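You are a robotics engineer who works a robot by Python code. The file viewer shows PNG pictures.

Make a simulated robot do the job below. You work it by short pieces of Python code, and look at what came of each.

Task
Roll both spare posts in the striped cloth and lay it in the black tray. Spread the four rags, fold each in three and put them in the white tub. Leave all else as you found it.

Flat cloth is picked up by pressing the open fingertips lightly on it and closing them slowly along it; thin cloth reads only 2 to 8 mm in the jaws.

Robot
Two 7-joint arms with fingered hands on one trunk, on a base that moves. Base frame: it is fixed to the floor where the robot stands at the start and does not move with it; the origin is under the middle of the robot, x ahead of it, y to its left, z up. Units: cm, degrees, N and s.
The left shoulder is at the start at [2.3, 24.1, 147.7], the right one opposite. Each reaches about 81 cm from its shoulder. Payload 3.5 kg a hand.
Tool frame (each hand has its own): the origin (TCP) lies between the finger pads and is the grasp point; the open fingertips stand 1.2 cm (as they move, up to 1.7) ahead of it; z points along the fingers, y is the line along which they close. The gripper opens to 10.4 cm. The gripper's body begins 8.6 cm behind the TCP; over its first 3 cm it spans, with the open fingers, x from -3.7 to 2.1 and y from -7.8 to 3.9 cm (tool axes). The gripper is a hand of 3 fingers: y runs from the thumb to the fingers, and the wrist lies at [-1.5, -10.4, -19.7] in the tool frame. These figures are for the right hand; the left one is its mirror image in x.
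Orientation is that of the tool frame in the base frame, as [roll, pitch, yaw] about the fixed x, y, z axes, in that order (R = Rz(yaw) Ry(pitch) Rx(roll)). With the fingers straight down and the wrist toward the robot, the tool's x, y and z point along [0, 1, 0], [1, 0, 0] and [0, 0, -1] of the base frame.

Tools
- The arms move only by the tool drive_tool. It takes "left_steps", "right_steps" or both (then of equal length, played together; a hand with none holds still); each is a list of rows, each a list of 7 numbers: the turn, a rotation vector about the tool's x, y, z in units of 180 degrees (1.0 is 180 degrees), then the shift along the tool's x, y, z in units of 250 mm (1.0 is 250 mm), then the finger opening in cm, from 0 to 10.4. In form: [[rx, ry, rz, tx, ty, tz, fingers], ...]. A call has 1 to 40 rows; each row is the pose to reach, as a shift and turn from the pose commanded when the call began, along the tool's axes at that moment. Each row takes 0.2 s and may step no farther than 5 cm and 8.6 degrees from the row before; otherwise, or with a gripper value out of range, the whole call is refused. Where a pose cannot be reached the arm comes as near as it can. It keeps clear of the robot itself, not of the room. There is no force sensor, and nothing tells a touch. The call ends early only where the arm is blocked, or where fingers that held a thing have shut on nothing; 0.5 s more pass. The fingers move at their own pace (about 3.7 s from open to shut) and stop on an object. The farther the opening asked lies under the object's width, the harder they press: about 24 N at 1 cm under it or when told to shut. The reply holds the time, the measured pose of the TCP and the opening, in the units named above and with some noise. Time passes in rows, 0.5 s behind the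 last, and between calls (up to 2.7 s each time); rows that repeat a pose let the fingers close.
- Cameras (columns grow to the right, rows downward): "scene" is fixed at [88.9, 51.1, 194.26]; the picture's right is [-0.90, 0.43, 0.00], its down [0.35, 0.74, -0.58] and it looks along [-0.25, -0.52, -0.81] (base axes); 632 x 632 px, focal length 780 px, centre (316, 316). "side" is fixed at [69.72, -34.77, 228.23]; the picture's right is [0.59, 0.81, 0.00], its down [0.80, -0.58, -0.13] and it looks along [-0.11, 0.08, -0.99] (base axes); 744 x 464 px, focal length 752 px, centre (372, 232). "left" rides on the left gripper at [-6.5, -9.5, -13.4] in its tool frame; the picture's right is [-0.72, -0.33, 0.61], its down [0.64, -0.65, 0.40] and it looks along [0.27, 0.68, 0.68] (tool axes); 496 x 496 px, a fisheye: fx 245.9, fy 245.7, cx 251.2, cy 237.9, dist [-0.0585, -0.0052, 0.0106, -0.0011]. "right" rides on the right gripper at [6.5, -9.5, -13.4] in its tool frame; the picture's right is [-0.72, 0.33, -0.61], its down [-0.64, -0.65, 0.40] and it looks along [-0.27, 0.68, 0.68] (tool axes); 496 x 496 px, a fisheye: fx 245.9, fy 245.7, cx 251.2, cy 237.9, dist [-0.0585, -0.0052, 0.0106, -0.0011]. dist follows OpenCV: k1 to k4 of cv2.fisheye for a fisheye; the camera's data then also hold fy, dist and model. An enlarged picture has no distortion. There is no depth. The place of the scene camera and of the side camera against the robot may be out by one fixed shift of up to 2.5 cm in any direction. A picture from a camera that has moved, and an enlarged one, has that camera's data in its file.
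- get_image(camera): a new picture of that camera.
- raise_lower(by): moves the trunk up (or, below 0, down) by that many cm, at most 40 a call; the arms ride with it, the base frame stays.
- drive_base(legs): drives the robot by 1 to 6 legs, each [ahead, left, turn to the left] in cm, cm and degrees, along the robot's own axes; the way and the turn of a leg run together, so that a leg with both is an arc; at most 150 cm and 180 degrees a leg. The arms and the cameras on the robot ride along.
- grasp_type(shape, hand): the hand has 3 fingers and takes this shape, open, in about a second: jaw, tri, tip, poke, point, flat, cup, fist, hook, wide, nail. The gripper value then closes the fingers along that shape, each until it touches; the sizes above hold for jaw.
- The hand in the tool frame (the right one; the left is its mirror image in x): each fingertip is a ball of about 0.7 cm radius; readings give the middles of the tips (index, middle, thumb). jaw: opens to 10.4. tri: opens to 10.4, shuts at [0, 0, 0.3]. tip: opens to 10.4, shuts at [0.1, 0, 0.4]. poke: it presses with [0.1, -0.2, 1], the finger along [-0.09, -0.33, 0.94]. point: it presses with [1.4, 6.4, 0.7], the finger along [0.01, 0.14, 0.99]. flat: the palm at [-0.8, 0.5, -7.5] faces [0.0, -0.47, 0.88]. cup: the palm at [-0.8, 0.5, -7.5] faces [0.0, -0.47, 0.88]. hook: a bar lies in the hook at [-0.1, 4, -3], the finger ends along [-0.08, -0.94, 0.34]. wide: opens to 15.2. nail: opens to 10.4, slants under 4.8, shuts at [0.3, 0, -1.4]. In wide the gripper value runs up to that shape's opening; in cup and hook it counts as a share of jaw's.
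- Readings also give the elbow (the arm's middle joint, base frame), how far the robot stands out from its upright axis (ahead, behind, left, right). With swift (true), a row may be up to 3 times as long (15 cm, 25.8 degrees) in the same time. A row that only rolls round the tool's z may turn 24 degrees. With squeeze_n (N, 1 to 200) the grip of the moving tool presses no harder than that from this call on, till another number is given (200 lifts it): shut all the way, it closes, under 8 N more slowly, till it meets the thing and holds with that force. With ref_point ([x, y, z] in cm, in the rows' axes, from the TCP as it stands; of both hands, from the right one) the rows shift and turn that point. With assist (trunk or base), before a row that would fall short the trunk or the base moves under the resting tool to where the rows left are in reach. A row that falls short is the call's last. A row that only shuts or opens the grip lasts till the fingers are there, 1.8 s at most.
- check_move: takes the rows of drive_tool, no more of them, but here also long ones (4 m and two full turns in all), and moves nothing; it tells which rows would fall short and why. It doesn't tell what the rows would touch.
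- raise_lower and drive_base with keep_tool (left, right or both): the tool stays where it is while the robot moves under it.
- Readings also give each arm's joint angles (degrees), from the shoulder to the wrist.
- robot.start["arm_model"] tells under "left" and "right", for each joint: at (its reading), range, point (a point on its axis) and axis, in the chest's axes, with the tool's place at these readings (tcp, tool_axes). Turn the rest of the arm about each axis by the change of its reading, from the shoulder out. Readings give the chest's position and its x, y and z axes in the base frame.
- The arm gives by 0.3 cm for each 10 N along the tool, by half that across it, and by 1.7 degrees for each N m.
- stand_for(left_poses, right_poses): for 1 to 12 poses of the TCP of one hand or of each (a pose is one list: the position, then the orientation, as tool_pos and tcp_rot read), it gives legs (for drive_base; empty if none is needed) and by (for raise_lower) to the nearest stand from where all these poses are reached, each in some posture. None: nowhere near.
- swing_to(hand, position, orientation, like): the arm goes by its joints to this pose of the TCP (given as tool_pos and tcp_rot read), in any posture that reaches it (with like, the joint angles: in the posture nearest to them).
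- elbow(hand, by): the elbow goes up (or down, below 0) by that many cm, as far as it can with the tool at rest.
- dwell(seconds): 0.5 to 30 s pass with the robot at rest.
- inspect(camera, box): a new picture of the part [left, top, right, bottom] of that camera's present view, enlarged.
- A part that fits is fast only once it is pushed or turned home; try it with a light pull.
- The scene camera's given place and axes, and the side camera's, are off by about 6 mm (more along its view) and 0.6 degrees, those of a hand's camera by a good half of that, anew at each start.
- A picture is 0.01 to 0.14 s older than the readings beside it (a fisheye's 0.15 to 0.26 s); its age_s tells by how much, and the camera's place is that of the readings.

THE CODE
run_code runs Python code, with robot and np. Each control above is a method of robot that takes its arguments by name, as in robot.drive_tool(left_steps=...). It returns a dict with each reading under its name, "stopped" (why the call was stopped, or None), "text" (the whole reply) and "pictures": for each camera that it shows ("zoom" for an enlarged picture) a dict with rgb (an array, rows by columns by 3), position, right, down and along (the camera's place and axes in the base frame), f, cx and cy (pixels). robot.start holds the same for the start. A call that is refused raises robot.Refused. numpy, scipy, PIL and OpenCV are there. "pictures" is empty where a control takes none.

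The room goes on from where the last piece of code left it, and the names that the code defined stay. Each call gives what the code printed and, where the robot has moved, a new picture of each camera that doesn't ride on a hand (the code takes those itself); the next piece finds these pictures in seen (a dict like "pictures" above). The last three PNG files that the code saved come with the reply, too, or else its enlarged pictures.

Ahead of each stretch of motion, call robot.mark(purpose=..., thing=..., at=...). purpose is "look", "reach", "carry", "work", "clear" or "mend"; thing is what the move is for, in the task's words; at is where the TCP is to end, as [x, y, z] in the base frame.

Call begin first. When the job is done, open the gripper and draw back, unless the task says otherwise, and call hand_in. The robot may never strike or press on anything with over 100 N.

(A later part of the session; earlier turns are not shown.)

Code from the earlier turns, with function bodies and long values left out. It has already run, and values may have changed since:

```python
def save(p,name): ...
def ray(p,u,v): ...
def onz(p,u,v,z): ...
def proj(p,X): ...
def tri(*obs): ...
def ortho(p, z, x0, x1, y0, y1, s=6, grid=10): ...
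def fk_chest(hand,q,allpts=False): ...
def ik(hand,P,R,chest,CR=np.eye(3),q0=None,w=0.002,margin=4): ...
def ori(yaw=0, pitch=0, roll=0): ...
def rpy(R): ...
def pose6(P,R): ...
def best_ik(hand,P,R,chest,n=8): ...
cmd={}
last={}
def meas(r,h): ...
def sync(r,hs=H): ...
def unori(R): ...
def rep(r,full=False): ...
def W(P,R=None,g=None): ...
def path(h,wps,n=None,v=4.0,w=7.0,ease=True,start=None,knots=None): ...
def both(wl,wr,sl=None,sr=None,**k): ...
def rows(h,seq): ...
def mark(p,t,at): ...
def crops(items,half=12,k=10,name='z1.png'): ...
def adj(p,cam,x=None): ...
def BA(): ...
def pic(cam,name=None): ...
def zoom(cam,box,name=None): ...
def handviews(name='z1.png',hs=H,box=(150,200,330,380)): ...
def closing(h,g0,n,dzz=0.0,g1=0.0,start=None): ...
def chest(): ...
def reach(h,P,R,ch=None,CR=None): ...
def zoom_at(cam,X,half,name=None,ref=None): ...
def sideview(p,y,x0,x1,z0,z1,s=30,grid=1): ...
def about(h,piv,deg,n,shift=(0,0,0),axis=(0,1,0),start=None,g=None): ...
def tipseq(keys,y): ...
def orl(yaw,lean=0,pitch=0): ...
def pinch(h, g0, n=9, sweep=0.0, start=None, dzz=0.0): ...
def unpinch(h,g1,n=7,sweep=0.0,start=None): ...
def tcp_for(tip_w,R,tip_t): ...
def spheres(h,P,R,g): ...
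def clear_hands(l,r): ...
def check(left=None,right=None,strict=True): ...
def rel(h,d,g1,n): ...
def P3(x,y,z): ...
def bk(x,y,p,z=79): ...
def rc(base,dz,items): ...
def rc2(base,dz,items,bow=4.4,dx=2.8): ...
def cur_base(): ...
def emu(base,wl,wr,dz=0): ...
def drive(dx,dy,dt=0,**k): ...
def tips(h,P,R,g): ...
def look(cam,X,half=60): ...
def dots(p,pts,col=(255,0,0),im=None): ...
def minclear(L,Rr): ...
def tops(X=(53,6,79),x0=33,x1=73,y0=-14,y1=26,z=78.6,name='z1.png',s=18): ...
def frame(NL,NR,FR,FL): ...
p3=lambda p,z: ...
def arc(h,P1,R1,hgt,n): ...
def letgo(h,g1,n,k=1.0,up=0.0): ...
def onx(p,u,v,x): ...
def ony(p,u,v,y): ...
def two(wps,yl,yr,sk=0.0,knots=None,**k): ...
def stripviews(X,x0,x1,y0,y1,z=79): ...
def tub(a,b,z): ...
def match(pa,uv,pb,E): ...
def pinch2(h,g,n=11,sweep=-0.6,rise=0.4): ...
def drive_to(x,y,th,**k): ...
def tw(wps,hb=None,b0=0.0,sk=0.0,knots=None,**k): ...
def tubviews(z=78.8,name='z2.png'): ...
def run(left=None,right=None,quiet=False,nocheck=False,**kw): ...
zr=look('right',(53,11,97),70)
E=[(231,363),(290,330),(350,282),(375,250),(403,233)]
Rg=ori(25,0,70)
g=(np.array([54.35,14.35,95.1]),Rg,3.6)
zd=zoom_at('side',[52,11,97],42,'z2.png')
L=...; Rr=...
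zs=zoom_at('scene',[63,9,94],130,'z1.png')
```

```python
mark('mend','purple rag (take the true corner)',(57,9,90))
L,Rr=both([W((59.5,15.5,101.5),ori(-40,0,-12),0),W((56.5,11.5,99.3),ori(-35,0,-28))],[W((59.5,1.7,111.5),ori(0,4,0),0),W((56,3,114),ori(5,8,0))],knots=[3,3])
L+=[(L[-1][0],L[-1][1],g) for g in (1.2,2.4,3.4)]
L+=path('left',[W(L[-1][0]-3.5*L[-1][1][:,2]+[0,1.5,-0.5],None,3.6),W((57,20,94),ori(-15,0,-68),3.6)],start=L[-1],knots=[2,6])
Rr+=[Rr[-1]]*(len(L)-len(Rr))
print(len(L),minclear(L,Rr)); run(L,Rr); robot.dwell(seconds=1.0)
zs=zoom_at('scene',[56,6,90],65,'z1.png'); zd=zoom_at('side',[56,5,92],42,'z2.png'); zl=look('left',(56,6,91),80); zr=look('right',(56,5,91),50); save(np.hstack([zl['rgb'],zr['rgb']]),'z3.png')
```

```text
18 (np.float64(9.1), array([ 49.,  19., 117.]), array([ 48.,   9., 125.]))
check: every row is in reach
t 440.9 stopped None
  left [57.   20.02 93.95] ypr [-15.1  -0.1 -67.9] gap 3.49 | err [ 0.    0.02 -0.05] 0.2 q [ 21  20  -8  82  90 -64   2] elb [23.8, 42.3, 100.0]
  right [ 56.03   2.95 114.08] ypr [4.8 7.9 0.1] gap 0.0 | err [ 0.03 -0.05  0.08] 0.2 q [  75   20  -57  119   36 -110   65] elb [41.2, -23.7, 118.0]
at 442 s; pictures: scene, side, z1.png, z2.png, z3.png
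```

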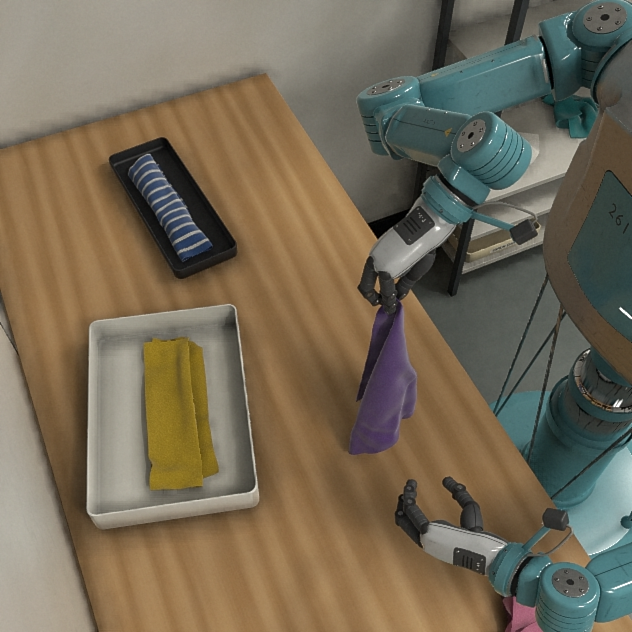

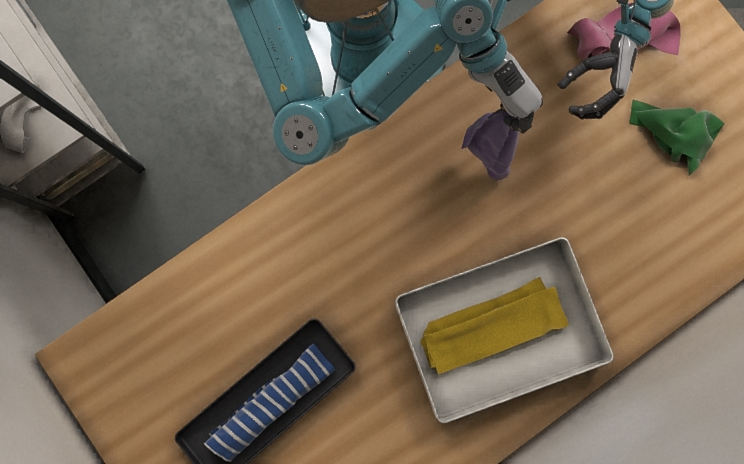

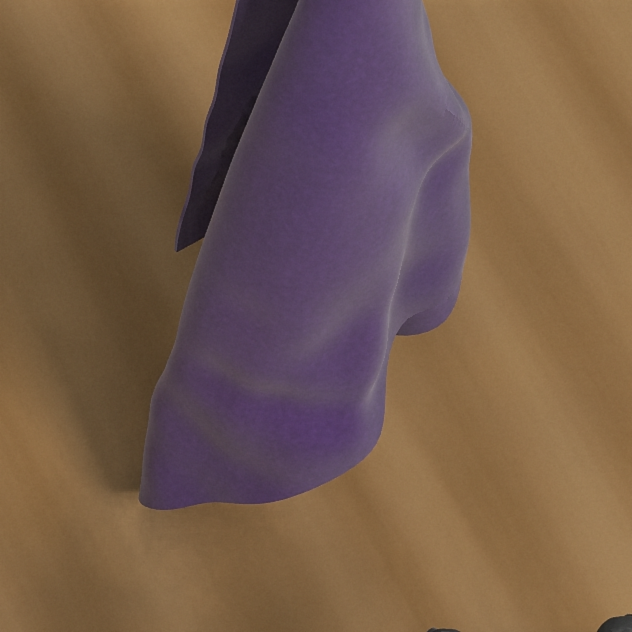

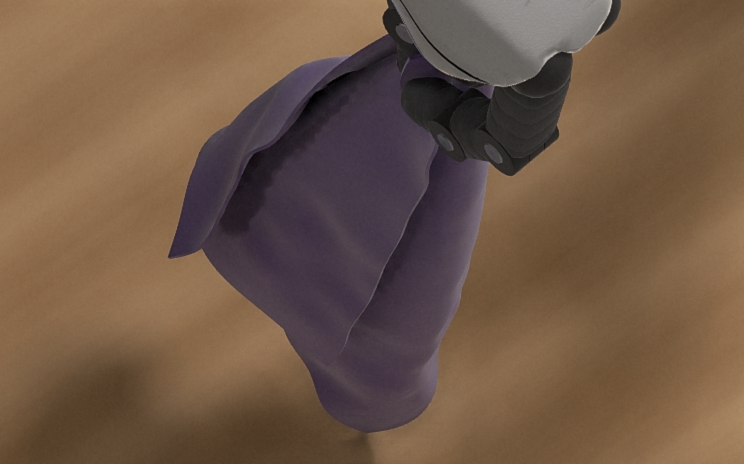

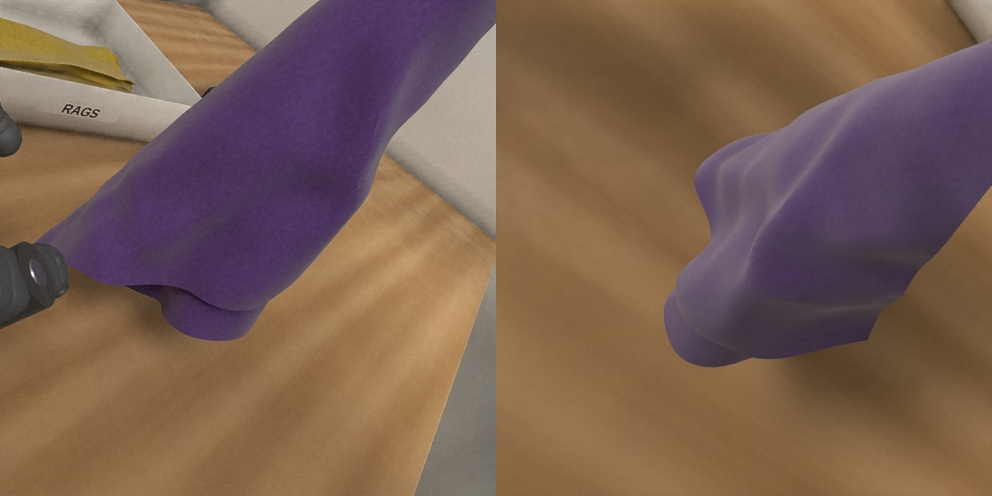

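```python
print('P3',tri((zd,168,258),(zr,372,340)))
print('Q',tri((zd,343,352),(zs,176,251)))
E=[(343,352),(350,332),(378,283),(395,245),(412,215),(430,180),(437,150)]
for uv in [(182,215),(195,165),(205,125),(215,90),(226,40),(235,2)]: print('Qedge',uv,match(zs,uv,zd,E))
E=[(168,258),(200,248),(222,215),(240,170),(255,150),(290,125),(315,88),(355,68),(395,45)]
for uv in [(380,320),(392,305),(408,293),(420,272),(445,245),(480,200)]: print('Aedge',uv,match(zr,uv,zd,E))
E=[(168,258),(178,225),(190,180),(203,148),(225,125)]
for uv in [(340,348),(300,356),(260,358)]: print('P3b',uv,match(zr,uv,zd,E))
print(last['right joints allow a turn about the tool\'s z of'])
```

```text
P3 (array([52.6 , -1.03, 91.57]), [0.09, 0.09])
Q (array([58.66,  2.2 , 90.  ]), [0.14, 0.14])
Qedge (182, 215) (array([58.57,  1.93, 91.7 ]), [0.0, 0.0])
Qedge (195, 165) (array([58.33,  2.01, 94.67]), [0.0, 0.0])
Qedge (205, 125) (array([58.19,  2.12, 97.08]), [0.0, 0.0])
Qedge (215, 90) (array([58.04,  2.23, 99.12]), [0.0, 0.0])
Qedge (226, 40) (array([ 57.86,   2.25, 101.74]), [0.0, 0.0])
Qedge (235, 2) (array([ 57.73,   2.3 , 103.74]), [0.0, 0.0])
Aedge (380, 320) (array([53.  , -0.64, 92.56]), [0.01, 0.01])
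Aedge (392, 305) (array([53.25, -0.3 , 94.14]), [0.0, 0.0])
Aedge (408, 293) (array([53.08,  0.21, 97.04]), [0.0, 0.0])
Aedge (420, 272) (array([ 52.68,   1.3 , 100.81]), [0.01, 0.01])
Aedge (445, 245) (array([ 52.99,   1.72, 103.09]), [0.0, 0.0])
Aedge (480, 200) (array([ 53.13,   2.6 , 106.8 ]), [0.01, 0.01])
P3b (340, 348) (array([51.31,  0.5 , 93.79]), [0.06, 0.06])
P3b (300, 356) (array([50.96,  1.1 , 91.2 ]), [0.1, 0.1])
P3b (260, 358) (array([50.58,  1.91, 88.68]), [0.03, 0.03])
[110.0, -220.0]
at 442 s; pictures: none, as the robot has not moved
```

```python
mark('reach','purple rag (second corner)',(56,1,92))
L,Rr=both([W((62,12,95),ori(-38,0,-68),3.6)],[W((51,4,113),ori(110,5,0))])
print(len(L),minclear(L,Rr)); run(L,Rr); robot.dwell(seconds=1.0)
zs=zoom_at('scene',[54,3,91],55,'z1.png'); zd=zoom_at('side',[54,3,92],42,'z2.png'); zl=look('left',(55,2,92),65); zr=look('right',(54,3,91),50); save(np.hstack([zl['rgb'],zr['rgb']]),'z3.png')
```

```text
16 (np.float64(19.8), array([60., 13., 95.]), array([ 52.,   5., 113.]))
check: every row is in reach
t 446.0 stopped None
  left [62.05 12.01 95.  ] ypr [-38.1  -0.  -67.9] gap 3.49 | err [0.05 0.01 0.  ] 0.1 q [ 62   4 -18  16  92 -82 -30] elb [39.8, 33.1, 112.2]
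  right [ 51.05   3.98 113.04] ypr [109.9   4.9   0.3] gap 0.0 | err [ 0.05 -0.02  0.04] 0.3 q [ 76  23 -51  91 103 -92 -44] elb [40.7, -25.8, 118.8]
at 447 s; pictures: scene, side, z1.png, z2.png, z3.png
```

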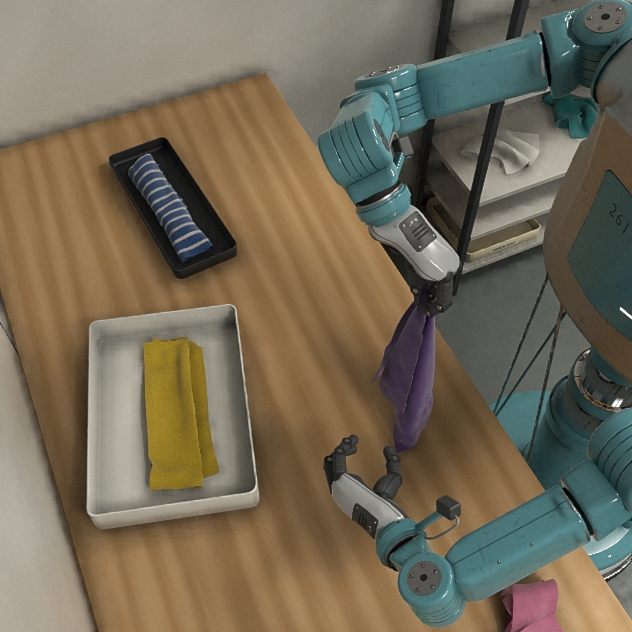

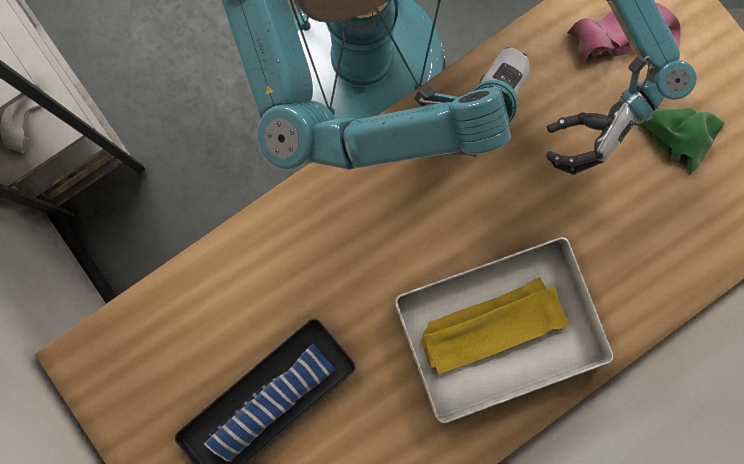

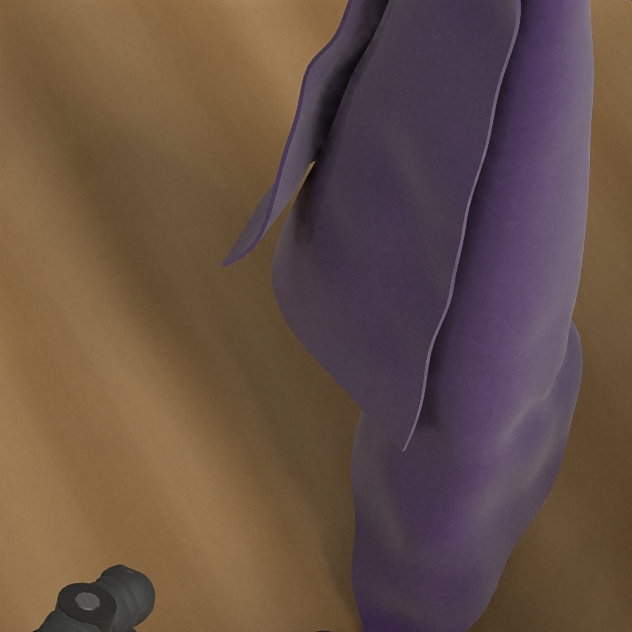

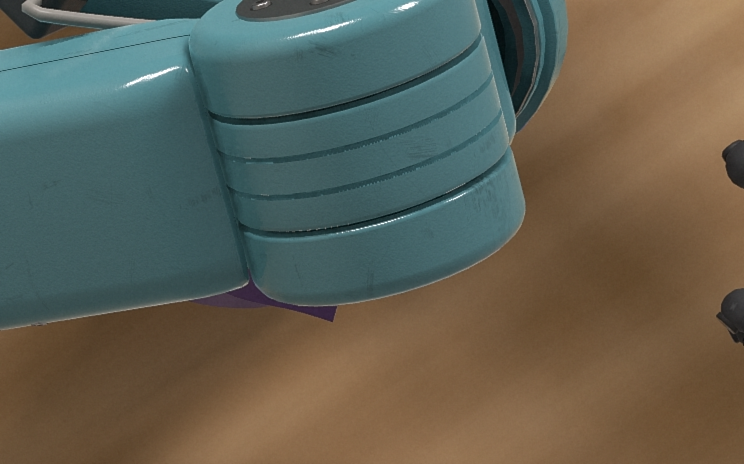

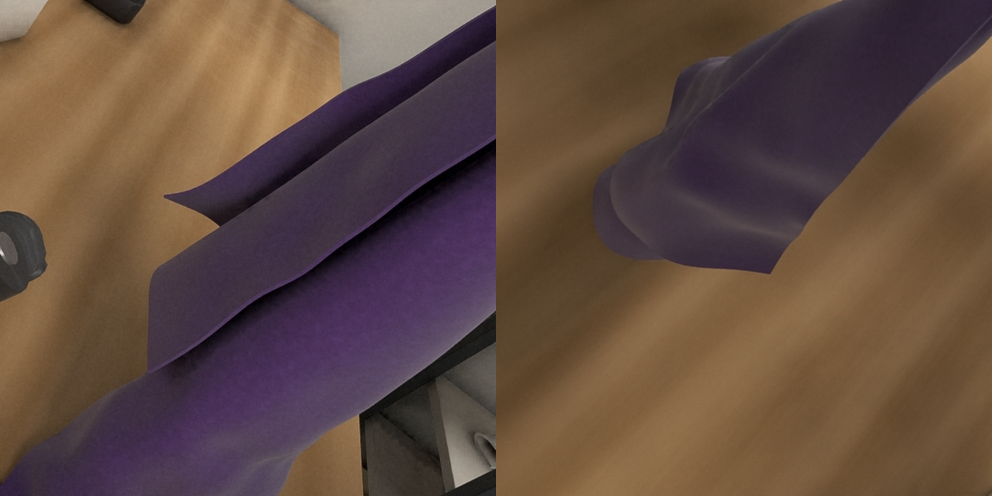

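```python
print('P3',tri((zs,222,265),(zl,164,196),(zd,333,321),(zr,275,273)))
E=[(222,265),(245,255),(262,235),(272,200),(283,160),(297,120),(307,70),(333,38),(348,2)]
for uv in [(190,190),(215,175),(250,150),(300,122),(345,90)]: print('A',uv,match(zl,uv,zs,E))
E=[(275,273),(240,269),(200,267),(165,262),(135,240)]
for uv in [(185,204),(205,214),(220,225)]: print('b',uv,match(zl,uv,zr,E))
print('Q',tri((zs,404,450),(zl,148,371)))
E=[(404,450),(350,398),(300,345),(277,300),(272,265),(285,220),(303,180)]
for uv in [(150,320),(152,280),(165,262),(200,238),(250,208)]: print('next layer',uv,match(zl,uv,zs,E))
```

```text
P3 (array([55.58,  0.41, 90.54]), [0.15, 0.15, 0.2, 0.34])
A (190, 190) (array([55.09,  0.86, 91.62]), [0.01, 0.01])
A (215, 175) (array([54.9 ,  1.22, 93.04]), [0.0, 0.0])
A (250, 150) (array([54.63,  1.13, 94.72]), [0.01, 0.01])
A (300, 122) (array([53.99,  0.65, 96.58]), [0.0, 0.0])
A (345, 90) (array([53.63,  0.35, 98.4 ]), [0.0, 0.0])
b (185, 204) (array([54.46, -0.8 , 89.94]), [0.01, 0.01])
b (205, 214) (array([53.38, -1.64, 89.65]), [0.01, 0.01])
b (220, 225) (array([52.43, -2.22, 89.31]), [0.01, 0.01])
Q (array([52.78,  5.92, 87.46]), [0.11, 0.11])
next layer (150, 320) (array([53.17,  3.  , 86.88]), [0.0, 0.0])
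next layer (152, 280) (array([53.89,  2.13, 87.88]), [0.08, 0.08])
next layer (165, 262) (array([54.37,  3.02, 89.63]), [0.0, 0.0])
next layer (200, 238) (array([55.45,  7.6 , 94.45]), [0.01, 0.01])
next layer (250, 208) (array([52.71, -0.37, 91.93]), [0.03, 0.03])
at 447 s; pictures: none, as the robot has not moved
```

```python
Rg=ori(-38,0,-68); g=(np.array([54.8,-1.1,91.9]),Rg,3.6); d=np.array([-0.62,-0.79,0])
L=path('left',[W(g[0]-6*d+[0,0,0.2],Rg,3.6),W(g[0]-2.5*d+[0,0,-0.4]),g],knots=[3,2,2])
L+=pinch('left',3.6,7,-0.65,start=g); L+=[L[-1]]
print(len(L),minclear(L,[cmd['right']]*len(L))); run(L,squeeze_n=20)
save(np.hstack([look('left',g[0],55)['rgb'],look('right',g[0],40)['rgb']]),'z3.png'); zs=zoom_at('scene',g[0],50,'z1.png')
```

```text
15 (np.float64(9.7), array([ 53.,  14., 104.]), array([ 52.,   5., 113.]))
check: every row is in reach
t 450.7 stopped None
  left [53.92 -0.34 91.85] ypr [-38.2  -0.1 -67.8] gap 0.0 | err [ 0.04  0.04 -0.05] 0.3 q [ 38   1 -29  56  89 -66 -10] elb [31.7, 31.2, 102.6]
  right [ 50.97   3.98 113.02] ypr [109.8   4.9   0.3] gap 0.0 | err [-0.03 -0.02  0.02] 0.4 q [ 75  23 -51  91 103 -92 -44] elb [40.7, -25.8, 118.7]
at 452 s; pictures: scene, side, z3.png, z1.png
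```

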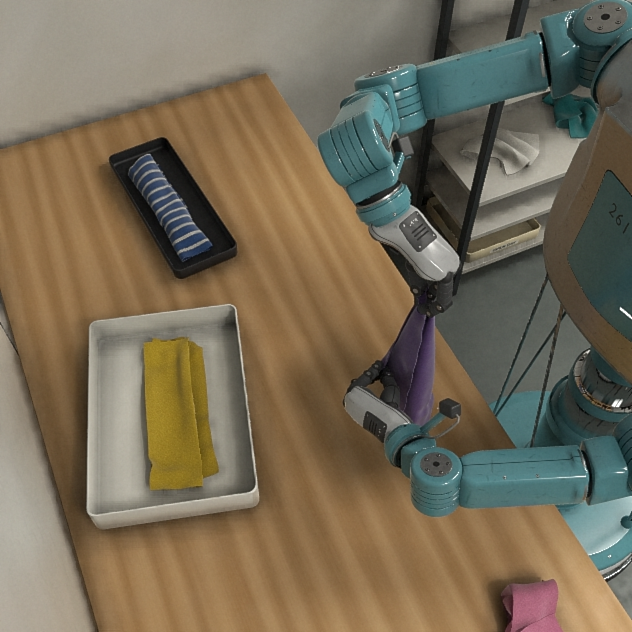

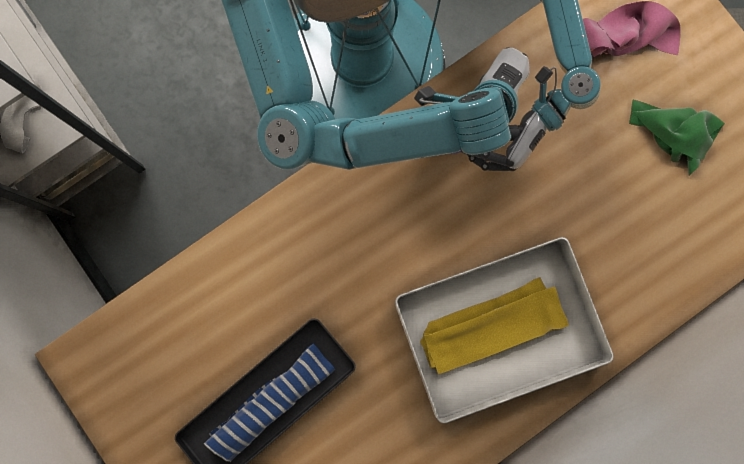

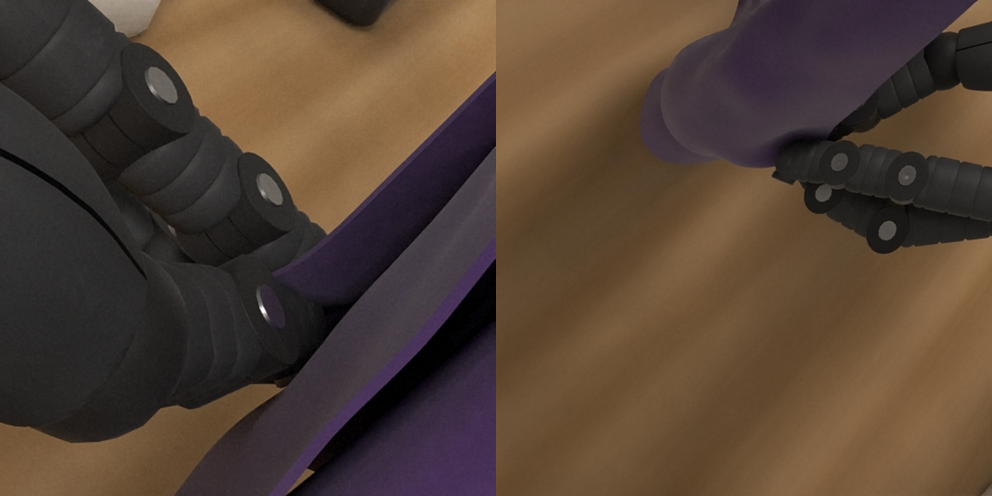

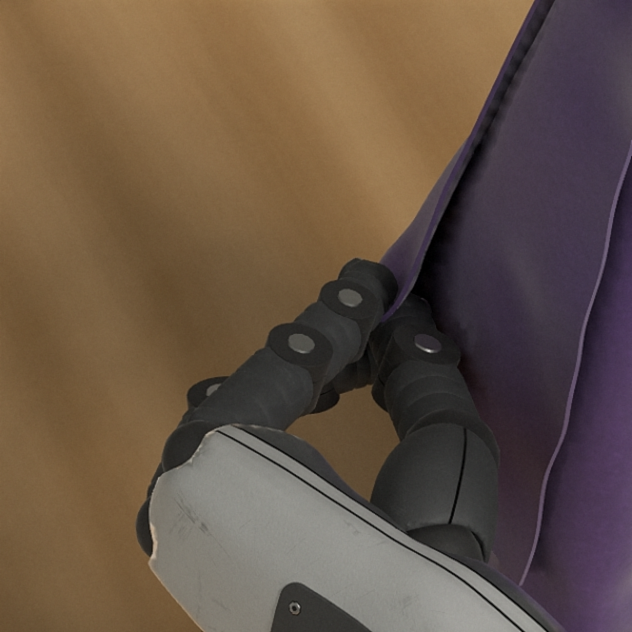

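```python
mark('work','purple rag (spread)',(64,17,108))
L,Rr=both([W((59,7,93.5),ori(-28,0,-58),0),W((63,14.5,99),ori(-14,0,-34)),W((64,17,108),ori(0,0,-6))],
          [W((54.5,1.5,113.5),ori(75,5,0),0),W((59.5,-2.5,112),ori(36,3,0)),W((64,-5,108),ori(0,0,6))],knots=[5,5.5,5.5])
print(len(L),minclear(L,Rr),[round(float(np.linalg.norm(a[0]-b[0])),1) for a,b in zip(L,Rr)]); run(L,Rr)
zs=zoom_at('scene',[64,7,95],130,'z1.png'); zl=look('left',(64,5,98),120); zr=look('right',(64,7,98),120)
save(np.hstack([zl['rgb'],zr['rgb']]),'z2.png')
```

```text
17 (np.float64(7.0), array([ 54.,  12., 123.]), array([ 54.,   0., 123.])) [21.7, 21.6, 21.5, 21.3, 21.2, 21.2, 21.3, 21.4, 21.5, 21.7, 21.7, 21.6, 21.5, 21.6, 21.7, 21.8, 22.0]
check: every row is in reach
t 455.5 stopped None
  left [ 64.03  16.99 108.02] ypr [-0.1  0.2 -5.8] gap 0.0 | err [ 0.03 -0.01  0.02] 0.3 q [ 62  17 -44  99  30 -98  49] elb [39.0, 39.3, 112.6]
  right [ 64.02  -5.02 107.97] ypr [-0.1 -0.2  6.1] gap 0.0 | err [ 0.02 -0.02 -0.03] 0.2 q [ 71  32 -56 102  44 -88  57] elb [38.4, -29.8, 117.3]
at 458 s; pictures: scene, side, z1.png, z2.png
```

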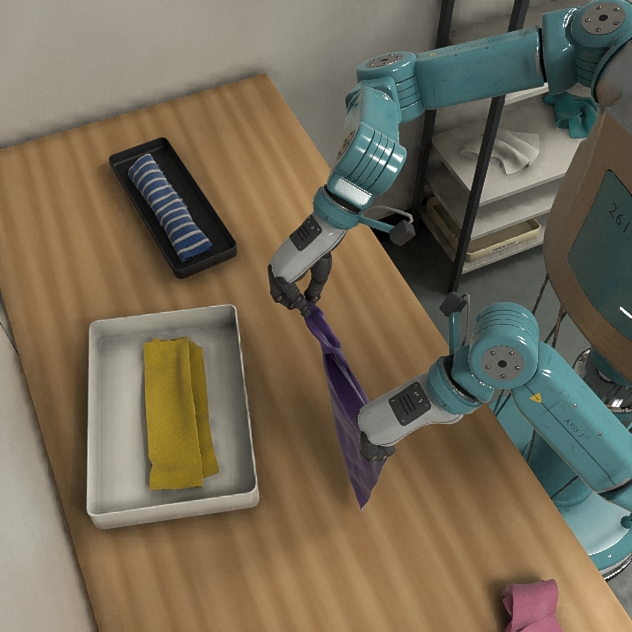

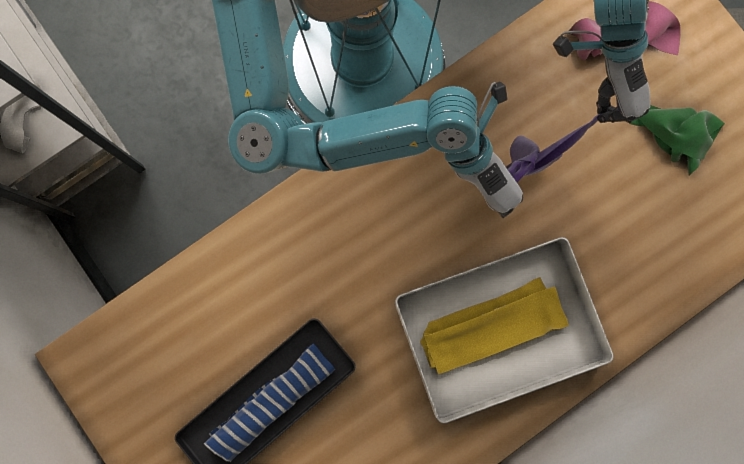

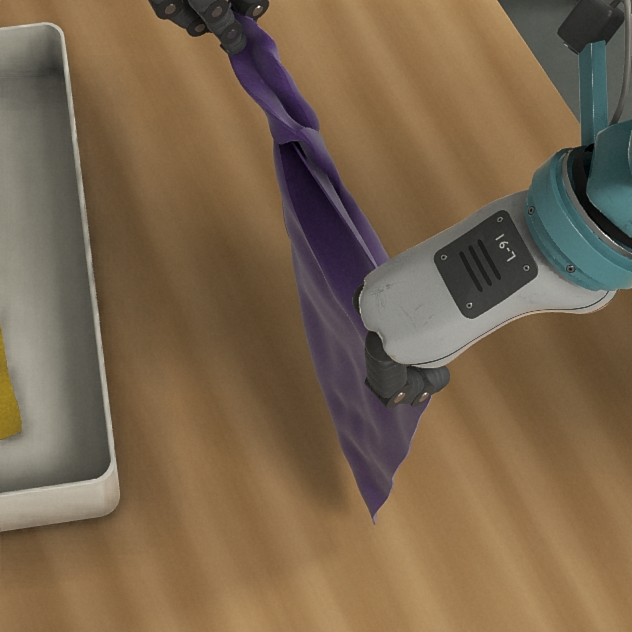

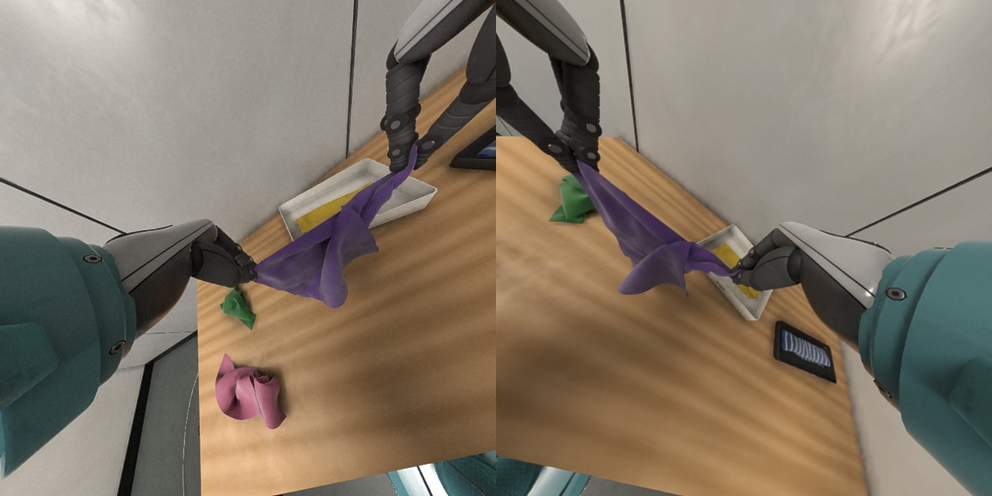

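```python
zl=look('left',(64,0,104),55); zr=look('right',(64,2,103),60)
save(np.hstack([zl['rgb'],zr['rgb']]),'z2.png'); zs=zoom_at('scene',[64,0,105],50,'z1.png'); zd=zoom_at('side',[63,4,102],40,'z3.png')
```

```text
at 458 s; pictures: z2.png, z1.png, z3.png
```

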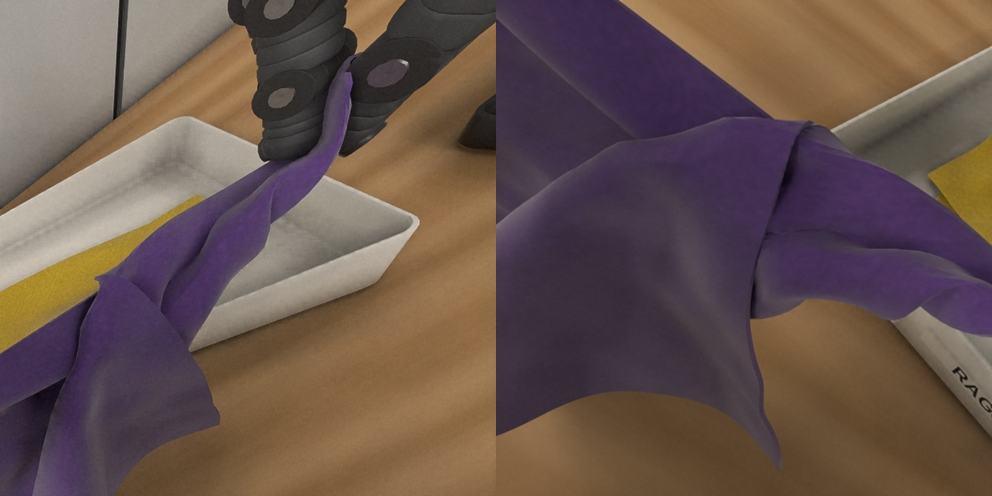

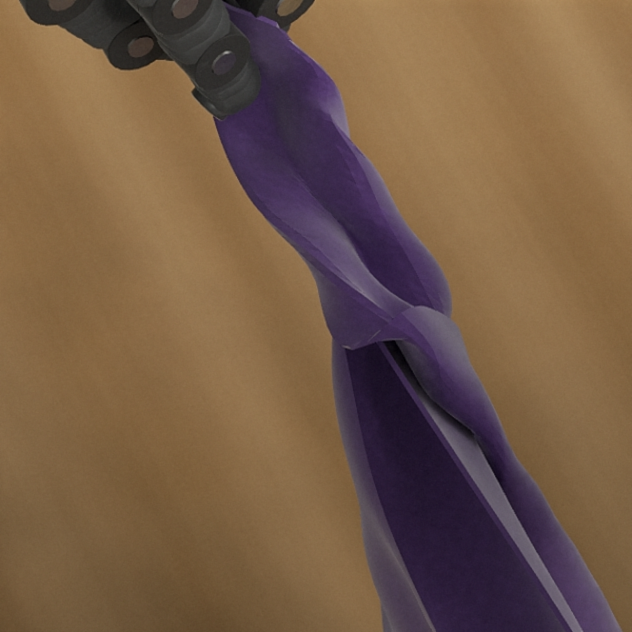

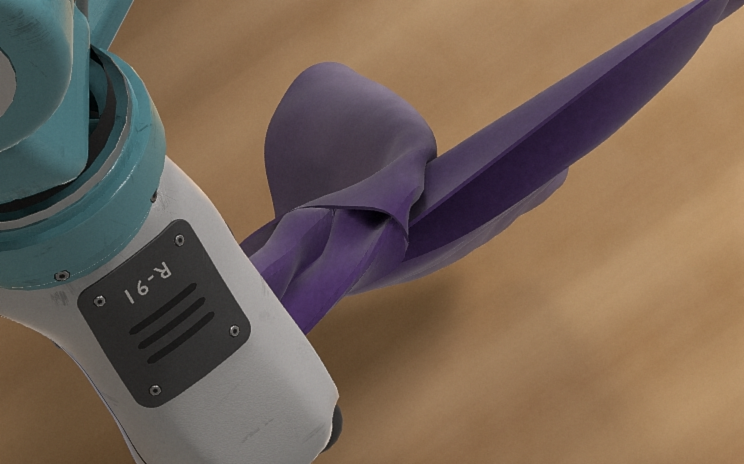

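```python
mark('mend','purple rag (unwind)',(56,-12,94))
L,Rr=both([W((59,12,112.5),ori(0,4,-3),0),W((54,8,114),ori(0,8,0))],[W((59.5,-5.5,101),ori(3,0,24),0),W((55,-2,96),ori(6,0,45))],knots=[3.5,3.5])
Rr+=[(Rr[-1][0],Rr[-1][1],g) for g in (1.2,2.4,3.4)]
Rr+=path('right',[W(Rr[-1][0]-3.5*Rr[-1][1][:,2]+[0,-1.5,-1.0],None,3.6),W((56,-11,94),ori(15,0,68),3.6)],start=Rr[-1],knots=[2,4])
L+=[L[-1]]*(len(Rr)-len(L))
print(len(L),minclear(L,Rr),[round(float(np.linalg.norm(a[0]-b[0])),1) for a,b in zip(L,Rr)][:8]); run(L,Rr); robot.dwell(seconds=1.0)
zs=zoom_at('scene',[54,8,94],85,'z1.png'); zd=zoom_at('side',[54,7,94],42,'z2.png'); zl=look('left',(54,7,92),60); zr=look('right',(54,7,94),100); save(np.hstack([zl['rgb'],zr['rgb']]),'z3.png')
```

```text
16 (np.float64(7.4), array([ 53.,  10., 124.]), array([ 53.,  -1., 122.])) [21.3, 20.8, 20.8, 21.0, 20.9, 20.8, 20.6, 20.6]
check: every row is in reach
t 462.8 stopped None
  left [ 54.     7.95 113.97] ypr [ 0.   8.  -0.1] gap 0.0 | err [ 0.   -0.05 -0.03] 0.1 q [  80   10  -65  114   35 -115   78] elb [42.6, 34.7, 120.0]
  right [ 55.98 -11.    94.03] ypr [15.2  0.1 68.2] gap 3.7 | err [-0.02  0.    0.03] 0.3 q [ 28  45 -34  78 126 -51 -13] elb [24.0, -36.1, 106.7]
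at 468 s; pictures: scene, side, z1.png, z2.png, z3.png
```

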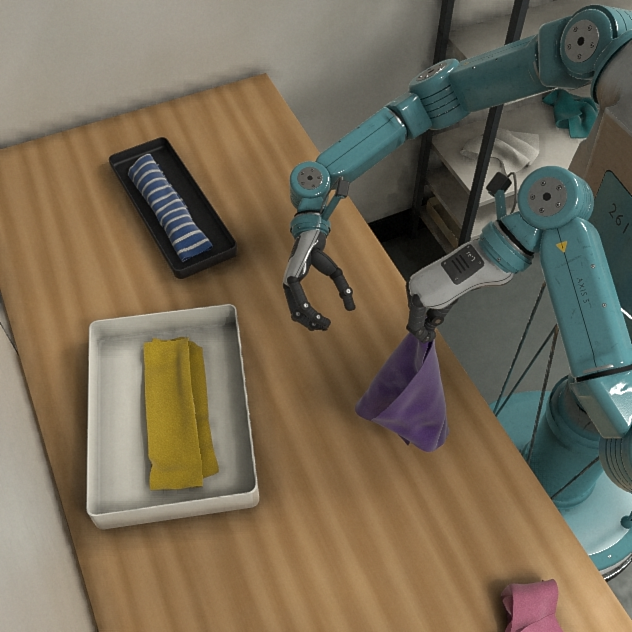

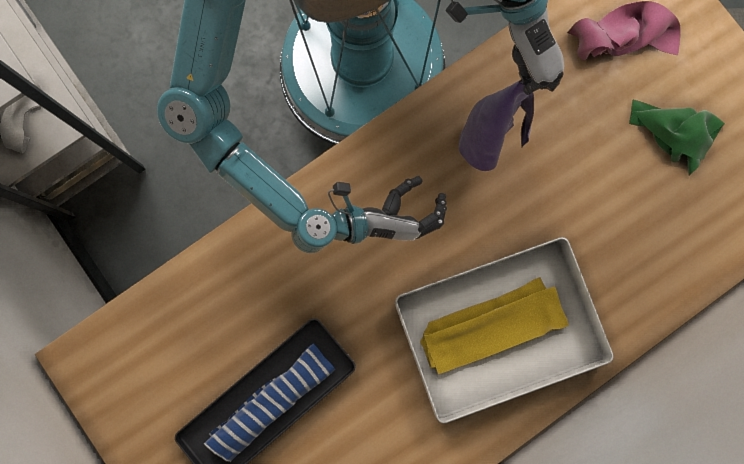

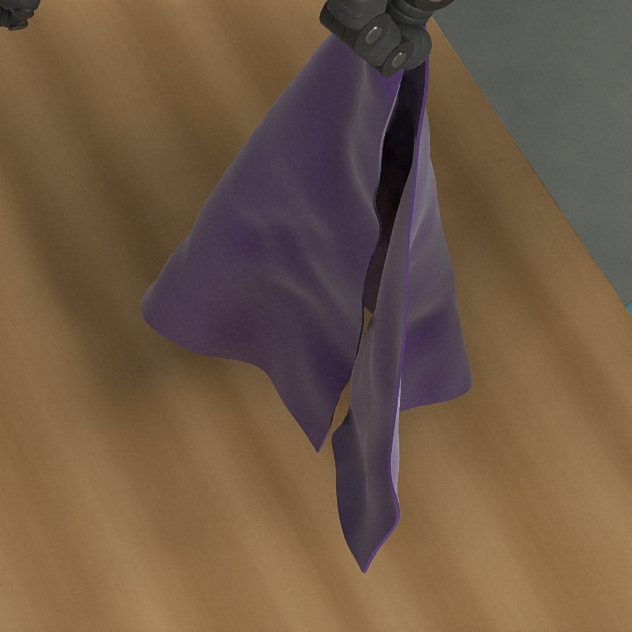

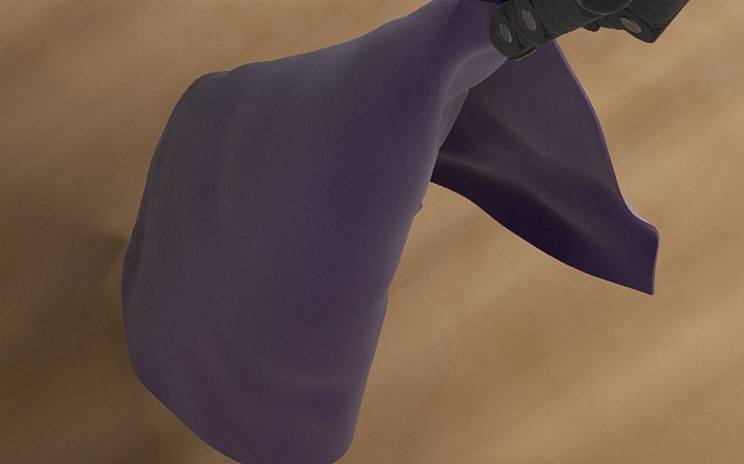

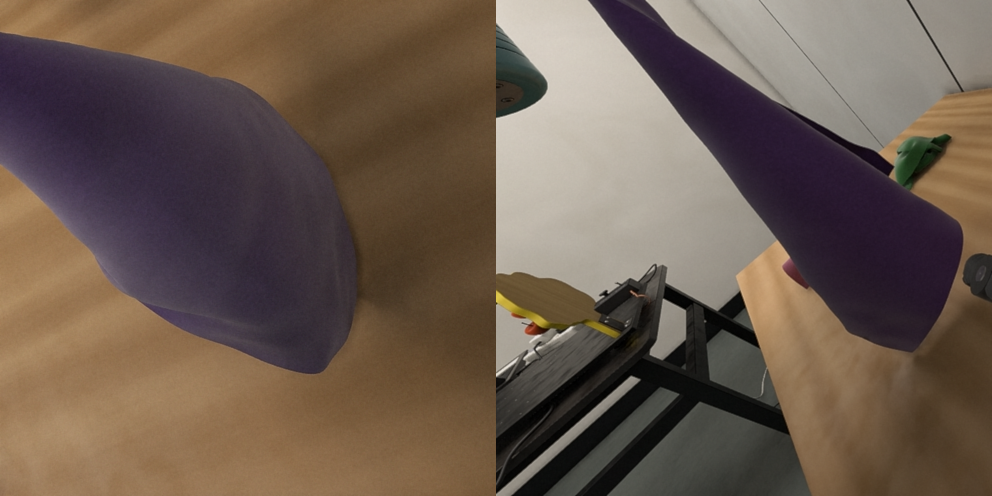

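```python
ps=pic('scene','s1.png'); pd_=pic('side','s2.png')
```

```text
at 471 s; pictures: s1.png, s2.png
```

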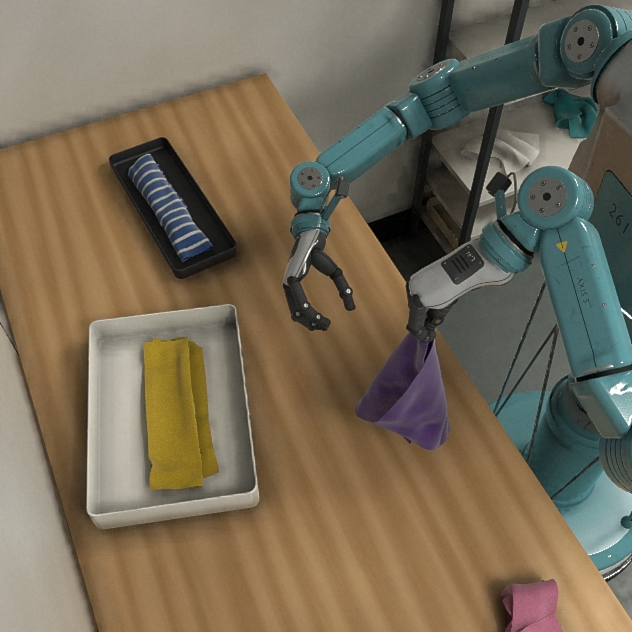

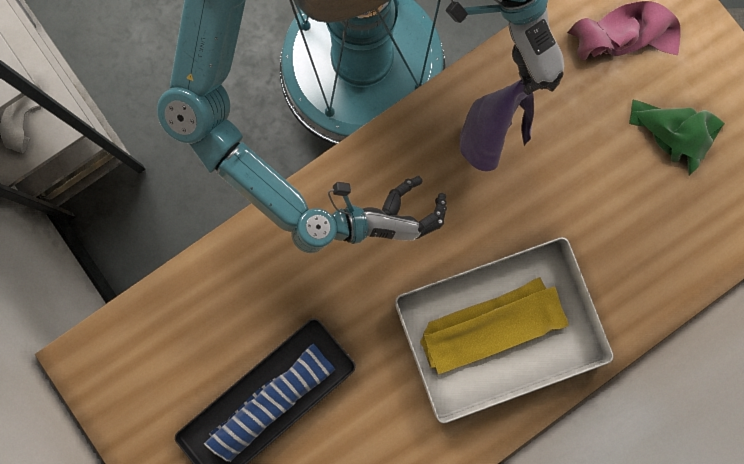

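```python
zs=zoom_at('scene',[55,8,97],85,'z1.png'); zd=zoom_at('side',[55,8,97],70,'z2.png')
zl=pic('left'); zr=pic('right'); save(np.hstack([zl['rgb'],zr['rgb']]),'z3.png')
```

```text
at 471 s; pictures: z1.png, z2.png, z3.png
```

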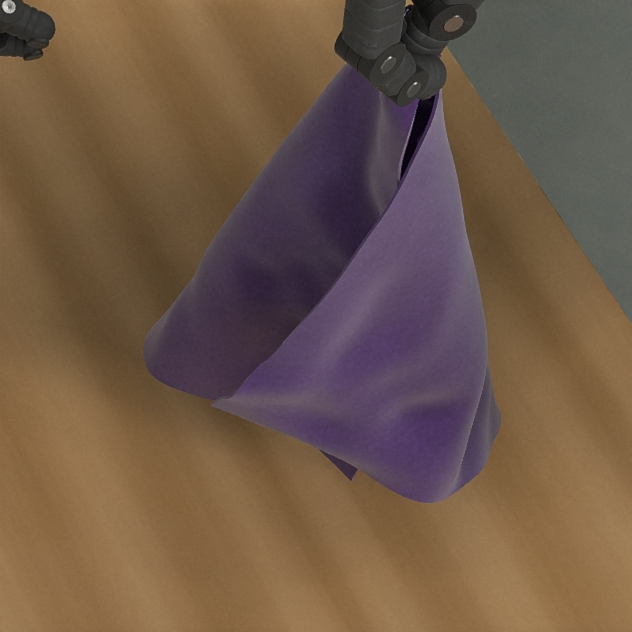

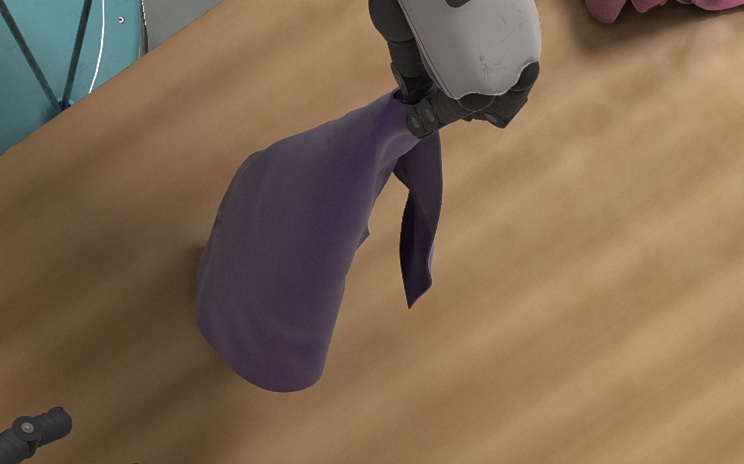

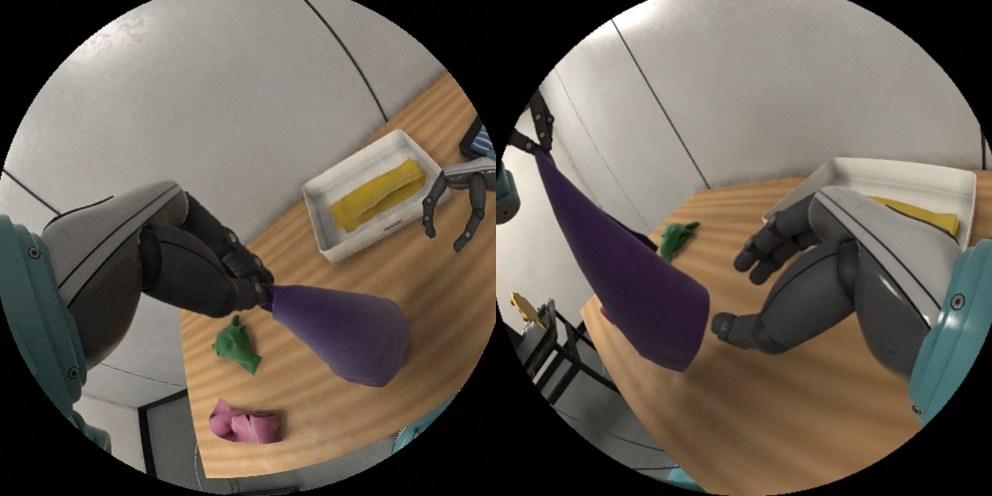

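```python
print('A',tri((zs,211,404),(zd,409,308)))
print('B',tri((zs,352,480),(zd,369,234)))
# edge points
E=[(437,135),(441,165),(441,200),(436,235),(431,260),(431,288),(409,308)]
for uv in [(438,100),(420,145),(400,183),(380,225),(340,280),(300,320),(260,365),(232,397)]:
    print(uv,match(zs,uv,zd,E))
print('low corner r', [ (onz(zr,187,371,z)).round(1) for z in (79,80,82,85)])
print('scene tip', tri((zs,352,480),(zr,187,371)), tri((zd,369,234),(zr,187,371)))
zr2=zoom('right',[60,220,240,400],'z1.png')
zl2=zoom('left',[260,250,430,420],'z2.png')
```

```text
A (array([59.3 ,  8.1 , 93.63]), [0.05, 0.05])
B (array([53.96, 10.86, 87.51]), [0.01, 0.01])
(438, 100) (array([ 53.74,   8.95, 112.01]), [1.1, 1.1])
(420, 145) (array([ 53.93,   9.43, 110.18]), [0.64, 0.64])
(400, 183) (array([ 54.18,   9.81, 108.65]), [0.16, 0.16])
(380, 225) (array([ 54.71,  10.1 , 106.73]), [0.0, 0.0])
(340, 280) (array([ 55.94,  10.09, 103.81]), [0.01, 0.01])
(300, 320) (array([ 57.1 ,   9.72, 101.17]), [0.01, 0.01])
(260, 365) (array([58.21,  9.29, 97.91]), [0.01, 0.01])
(232, 397) (array([59.15,  9.13, 95.84]), [0.01, 0.01])
low corner r [array([47.9,  4.2, 79. ]), array([48. ,  3.1, 80. ]), array([48.2,  1. , 82. ]), array([48.4, -2.1, 85. ])]
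scene tip (array([48.93,  6.62, 76.16]), [1.23, 1.23]) (array([49.16, 18.37, 65.08]), [2.23, 2.23])
at 471 s; pictures: z1.png, z2.png
```

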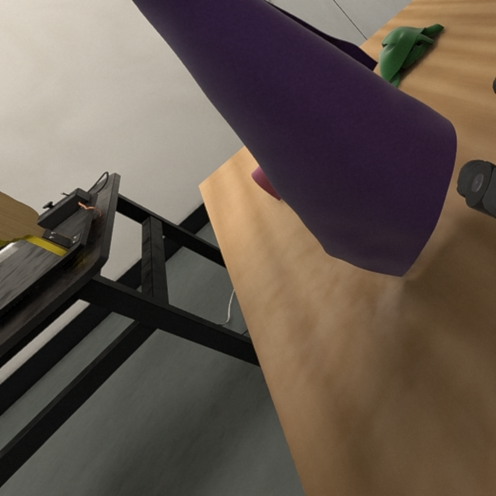

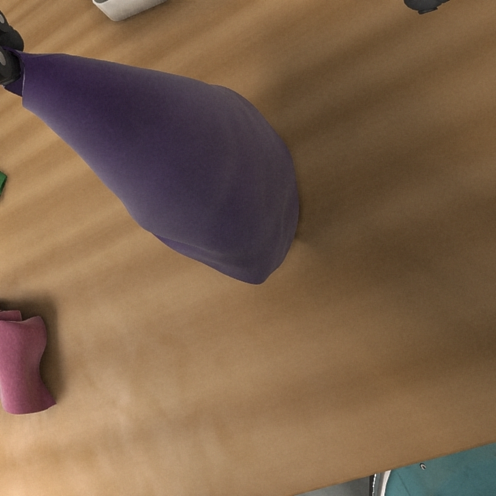

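```python
print(last.keys() if isinstance(last,dict) else type(last))
for P in [(54,8,114),(42,19,106),(46,19,103),(55,19,93),(66,19,81),(64,19,106),(43,19,81)]:
    print('L',P,[(y,(reach('left',P,ori(y,0)) or [None])[0]) for y in (-45,-70,-90,-110,-135,-160,45,90,135)])
for P in [(42,-4,106),(46,-4,103),(55,-4,93),(66,-4,81),(64,-4,106),(43,-4,81)]:
    print('R',P,[(y,(reach('right',P,ori(y,0)) or [None])[0]) for y in (-45,-20,0,20,45,70)])
```

```text
dict_keys(['stopped', 'text', 'time', 'left_tool_pos', 'left_tcp_rot', 'left_finger_gap', 'left_shape', 'left_fingertips', 'left_joint angles', 'left_elbow', 'right_tool_pos', 'right_tcp_rot', 'right_finger_gap', 'right_shape', 'right_fingertips', 'right_joint angles', 'right_elbow', 'trunk travel left (down, up)', 'robot x, y, heading', 'stands out', 'chest position', 'chest axes', 'pictures', "left joints allow a turn about the tool's z of", "right joints allow a turn about the tool's z of", 'stopped in row 21 (left hand)', 'stopped in row 6 (left hand)', 'left hand out of reach, approached as far as the arm can'])
L (54, 8, 114) [(-45, 25), (-70, 35), (-90, 36), (-110, 42), (-135, 22), (-160, 4), (45, 4), (90, 4), (135, None)]
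L (42, 19, 106) [(-45, None), (-70, 7), (-90, 15), (-110, 24), (-135, 34), (-160, 25), (45, None), (90, None), (135, None)]
L (46, 19, 103) [(-45, 8), (-70, 17), (-90, 20), (-110, 35), (-135, 36), (-160, 23), (45, None), (90, None), (135, None)]
L (55, 19, 93) [(-45, 35), (-70, 45), (-90, 50), (-110, 50), (-135, 32), (-160, 18), (45, 8), (90, None), (135, None)]
L (66, 19, 81) [(-45, 40), (-70, 34), (-90, None), (-110, None), (-135, None), (-160, None), (45, 16), (90, None), (135, None)]
L (64, 19, 106) [(-45, 39), (-70, 39), (-90, 42), (-110, 27), (-135, None), (-160, None), (45, 4), (90, 4), (135, None)]
L (43, 19, 81) [(-45, 27), (-70, 34), (-90, 41), (-110, 45), (-135, 46), (-160, 41), (45, 19), (90, None), (135, None)]
R (42, -4, 106) [(-45, 4), (-20, None), (0, None), (20, None), (45, None), (70, 7)]
R (46, -4, 103) [(-45, 4), (-20, 4), (0, None), (20, None), (45, 8), (70, 14)]
R (55, -4, 93) [(-45, 4), (-20, 7), (0, 22), (20, 29), (45, 33), (70, 23)]
R (66, -4, 81) [(-45, 8), (-20, 10), (0, 18), (20, 20), (45, 23), (70, 22)]
R (64, -4, 106) [(-45, 4), (-20, 7), (0, 15), (20, 20), (45, 21), (70, 20)]
R (43, -4, 81) [(-45, 4), (-20, 4), (0, 12), (20, 23), (45, 27), (70, 34)]
at 471 s; pictures: none, as the robot has not moved
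```

```python
E2=[(409,308),(402,280),(400,245),(404,215),(410,190),(393,172)]
low=[]
for uv in [(240,416),(280,435),(320,452),(370,478),(425,501)]:
    X,e=match(zs,uv,zd,E2); low.append(X); print(uv,X,e)
A=np.array([59.3,8.1,93.63]); up=np.array([[55.94,10.09,103.81],[57.1,9.72,101.17],[58.21,9.29,97.91],[59.15,9.13,95.84]])
Q=np.vstack([A,up[2:],low[:3]]); c=Q.mean(0); U,S,Vt=np.linalg.svd(Q-c); print(c,S,Vt[2])
# bulge silhouette
E3=[(205,340),(235,375),(280,391),(320,380),(330,345),(345,285),(370,215)]
for uv in [(145,355),(160,385),(200,398)]:
    print(uv,match(zs,uv,zd,E3))
```

```text
(240, 416) [58.34  8.72 92.92] [0.01, 0.01]
(280, 435) [57.06  9.69 91.95] [0.02, 0.02]
(320, 452) [55.8  10.75 91.34] [0.01, 0.01]
(370, 478) [54.39 12.32 90.76] [0.01, 0.01]
(425, 501) [52.44 13.59 89.41] [0.01, 0.01]
[57.98  9.28 93.93] [6.   2.82 0.51] [-0.61 -0.79  0.09]
(145, 355) (array([59.25,  2.91, 88.83]), [0.06, 0.06])
(160, 385) (array([57.9 ,  2.06, 83.65]), [0.01, 0.01])
(200, 398) (array([57.84,  5.05, 87.62]), [0.01, 0.01])
at 471 s; pictures: none, as the robot has not moved
```

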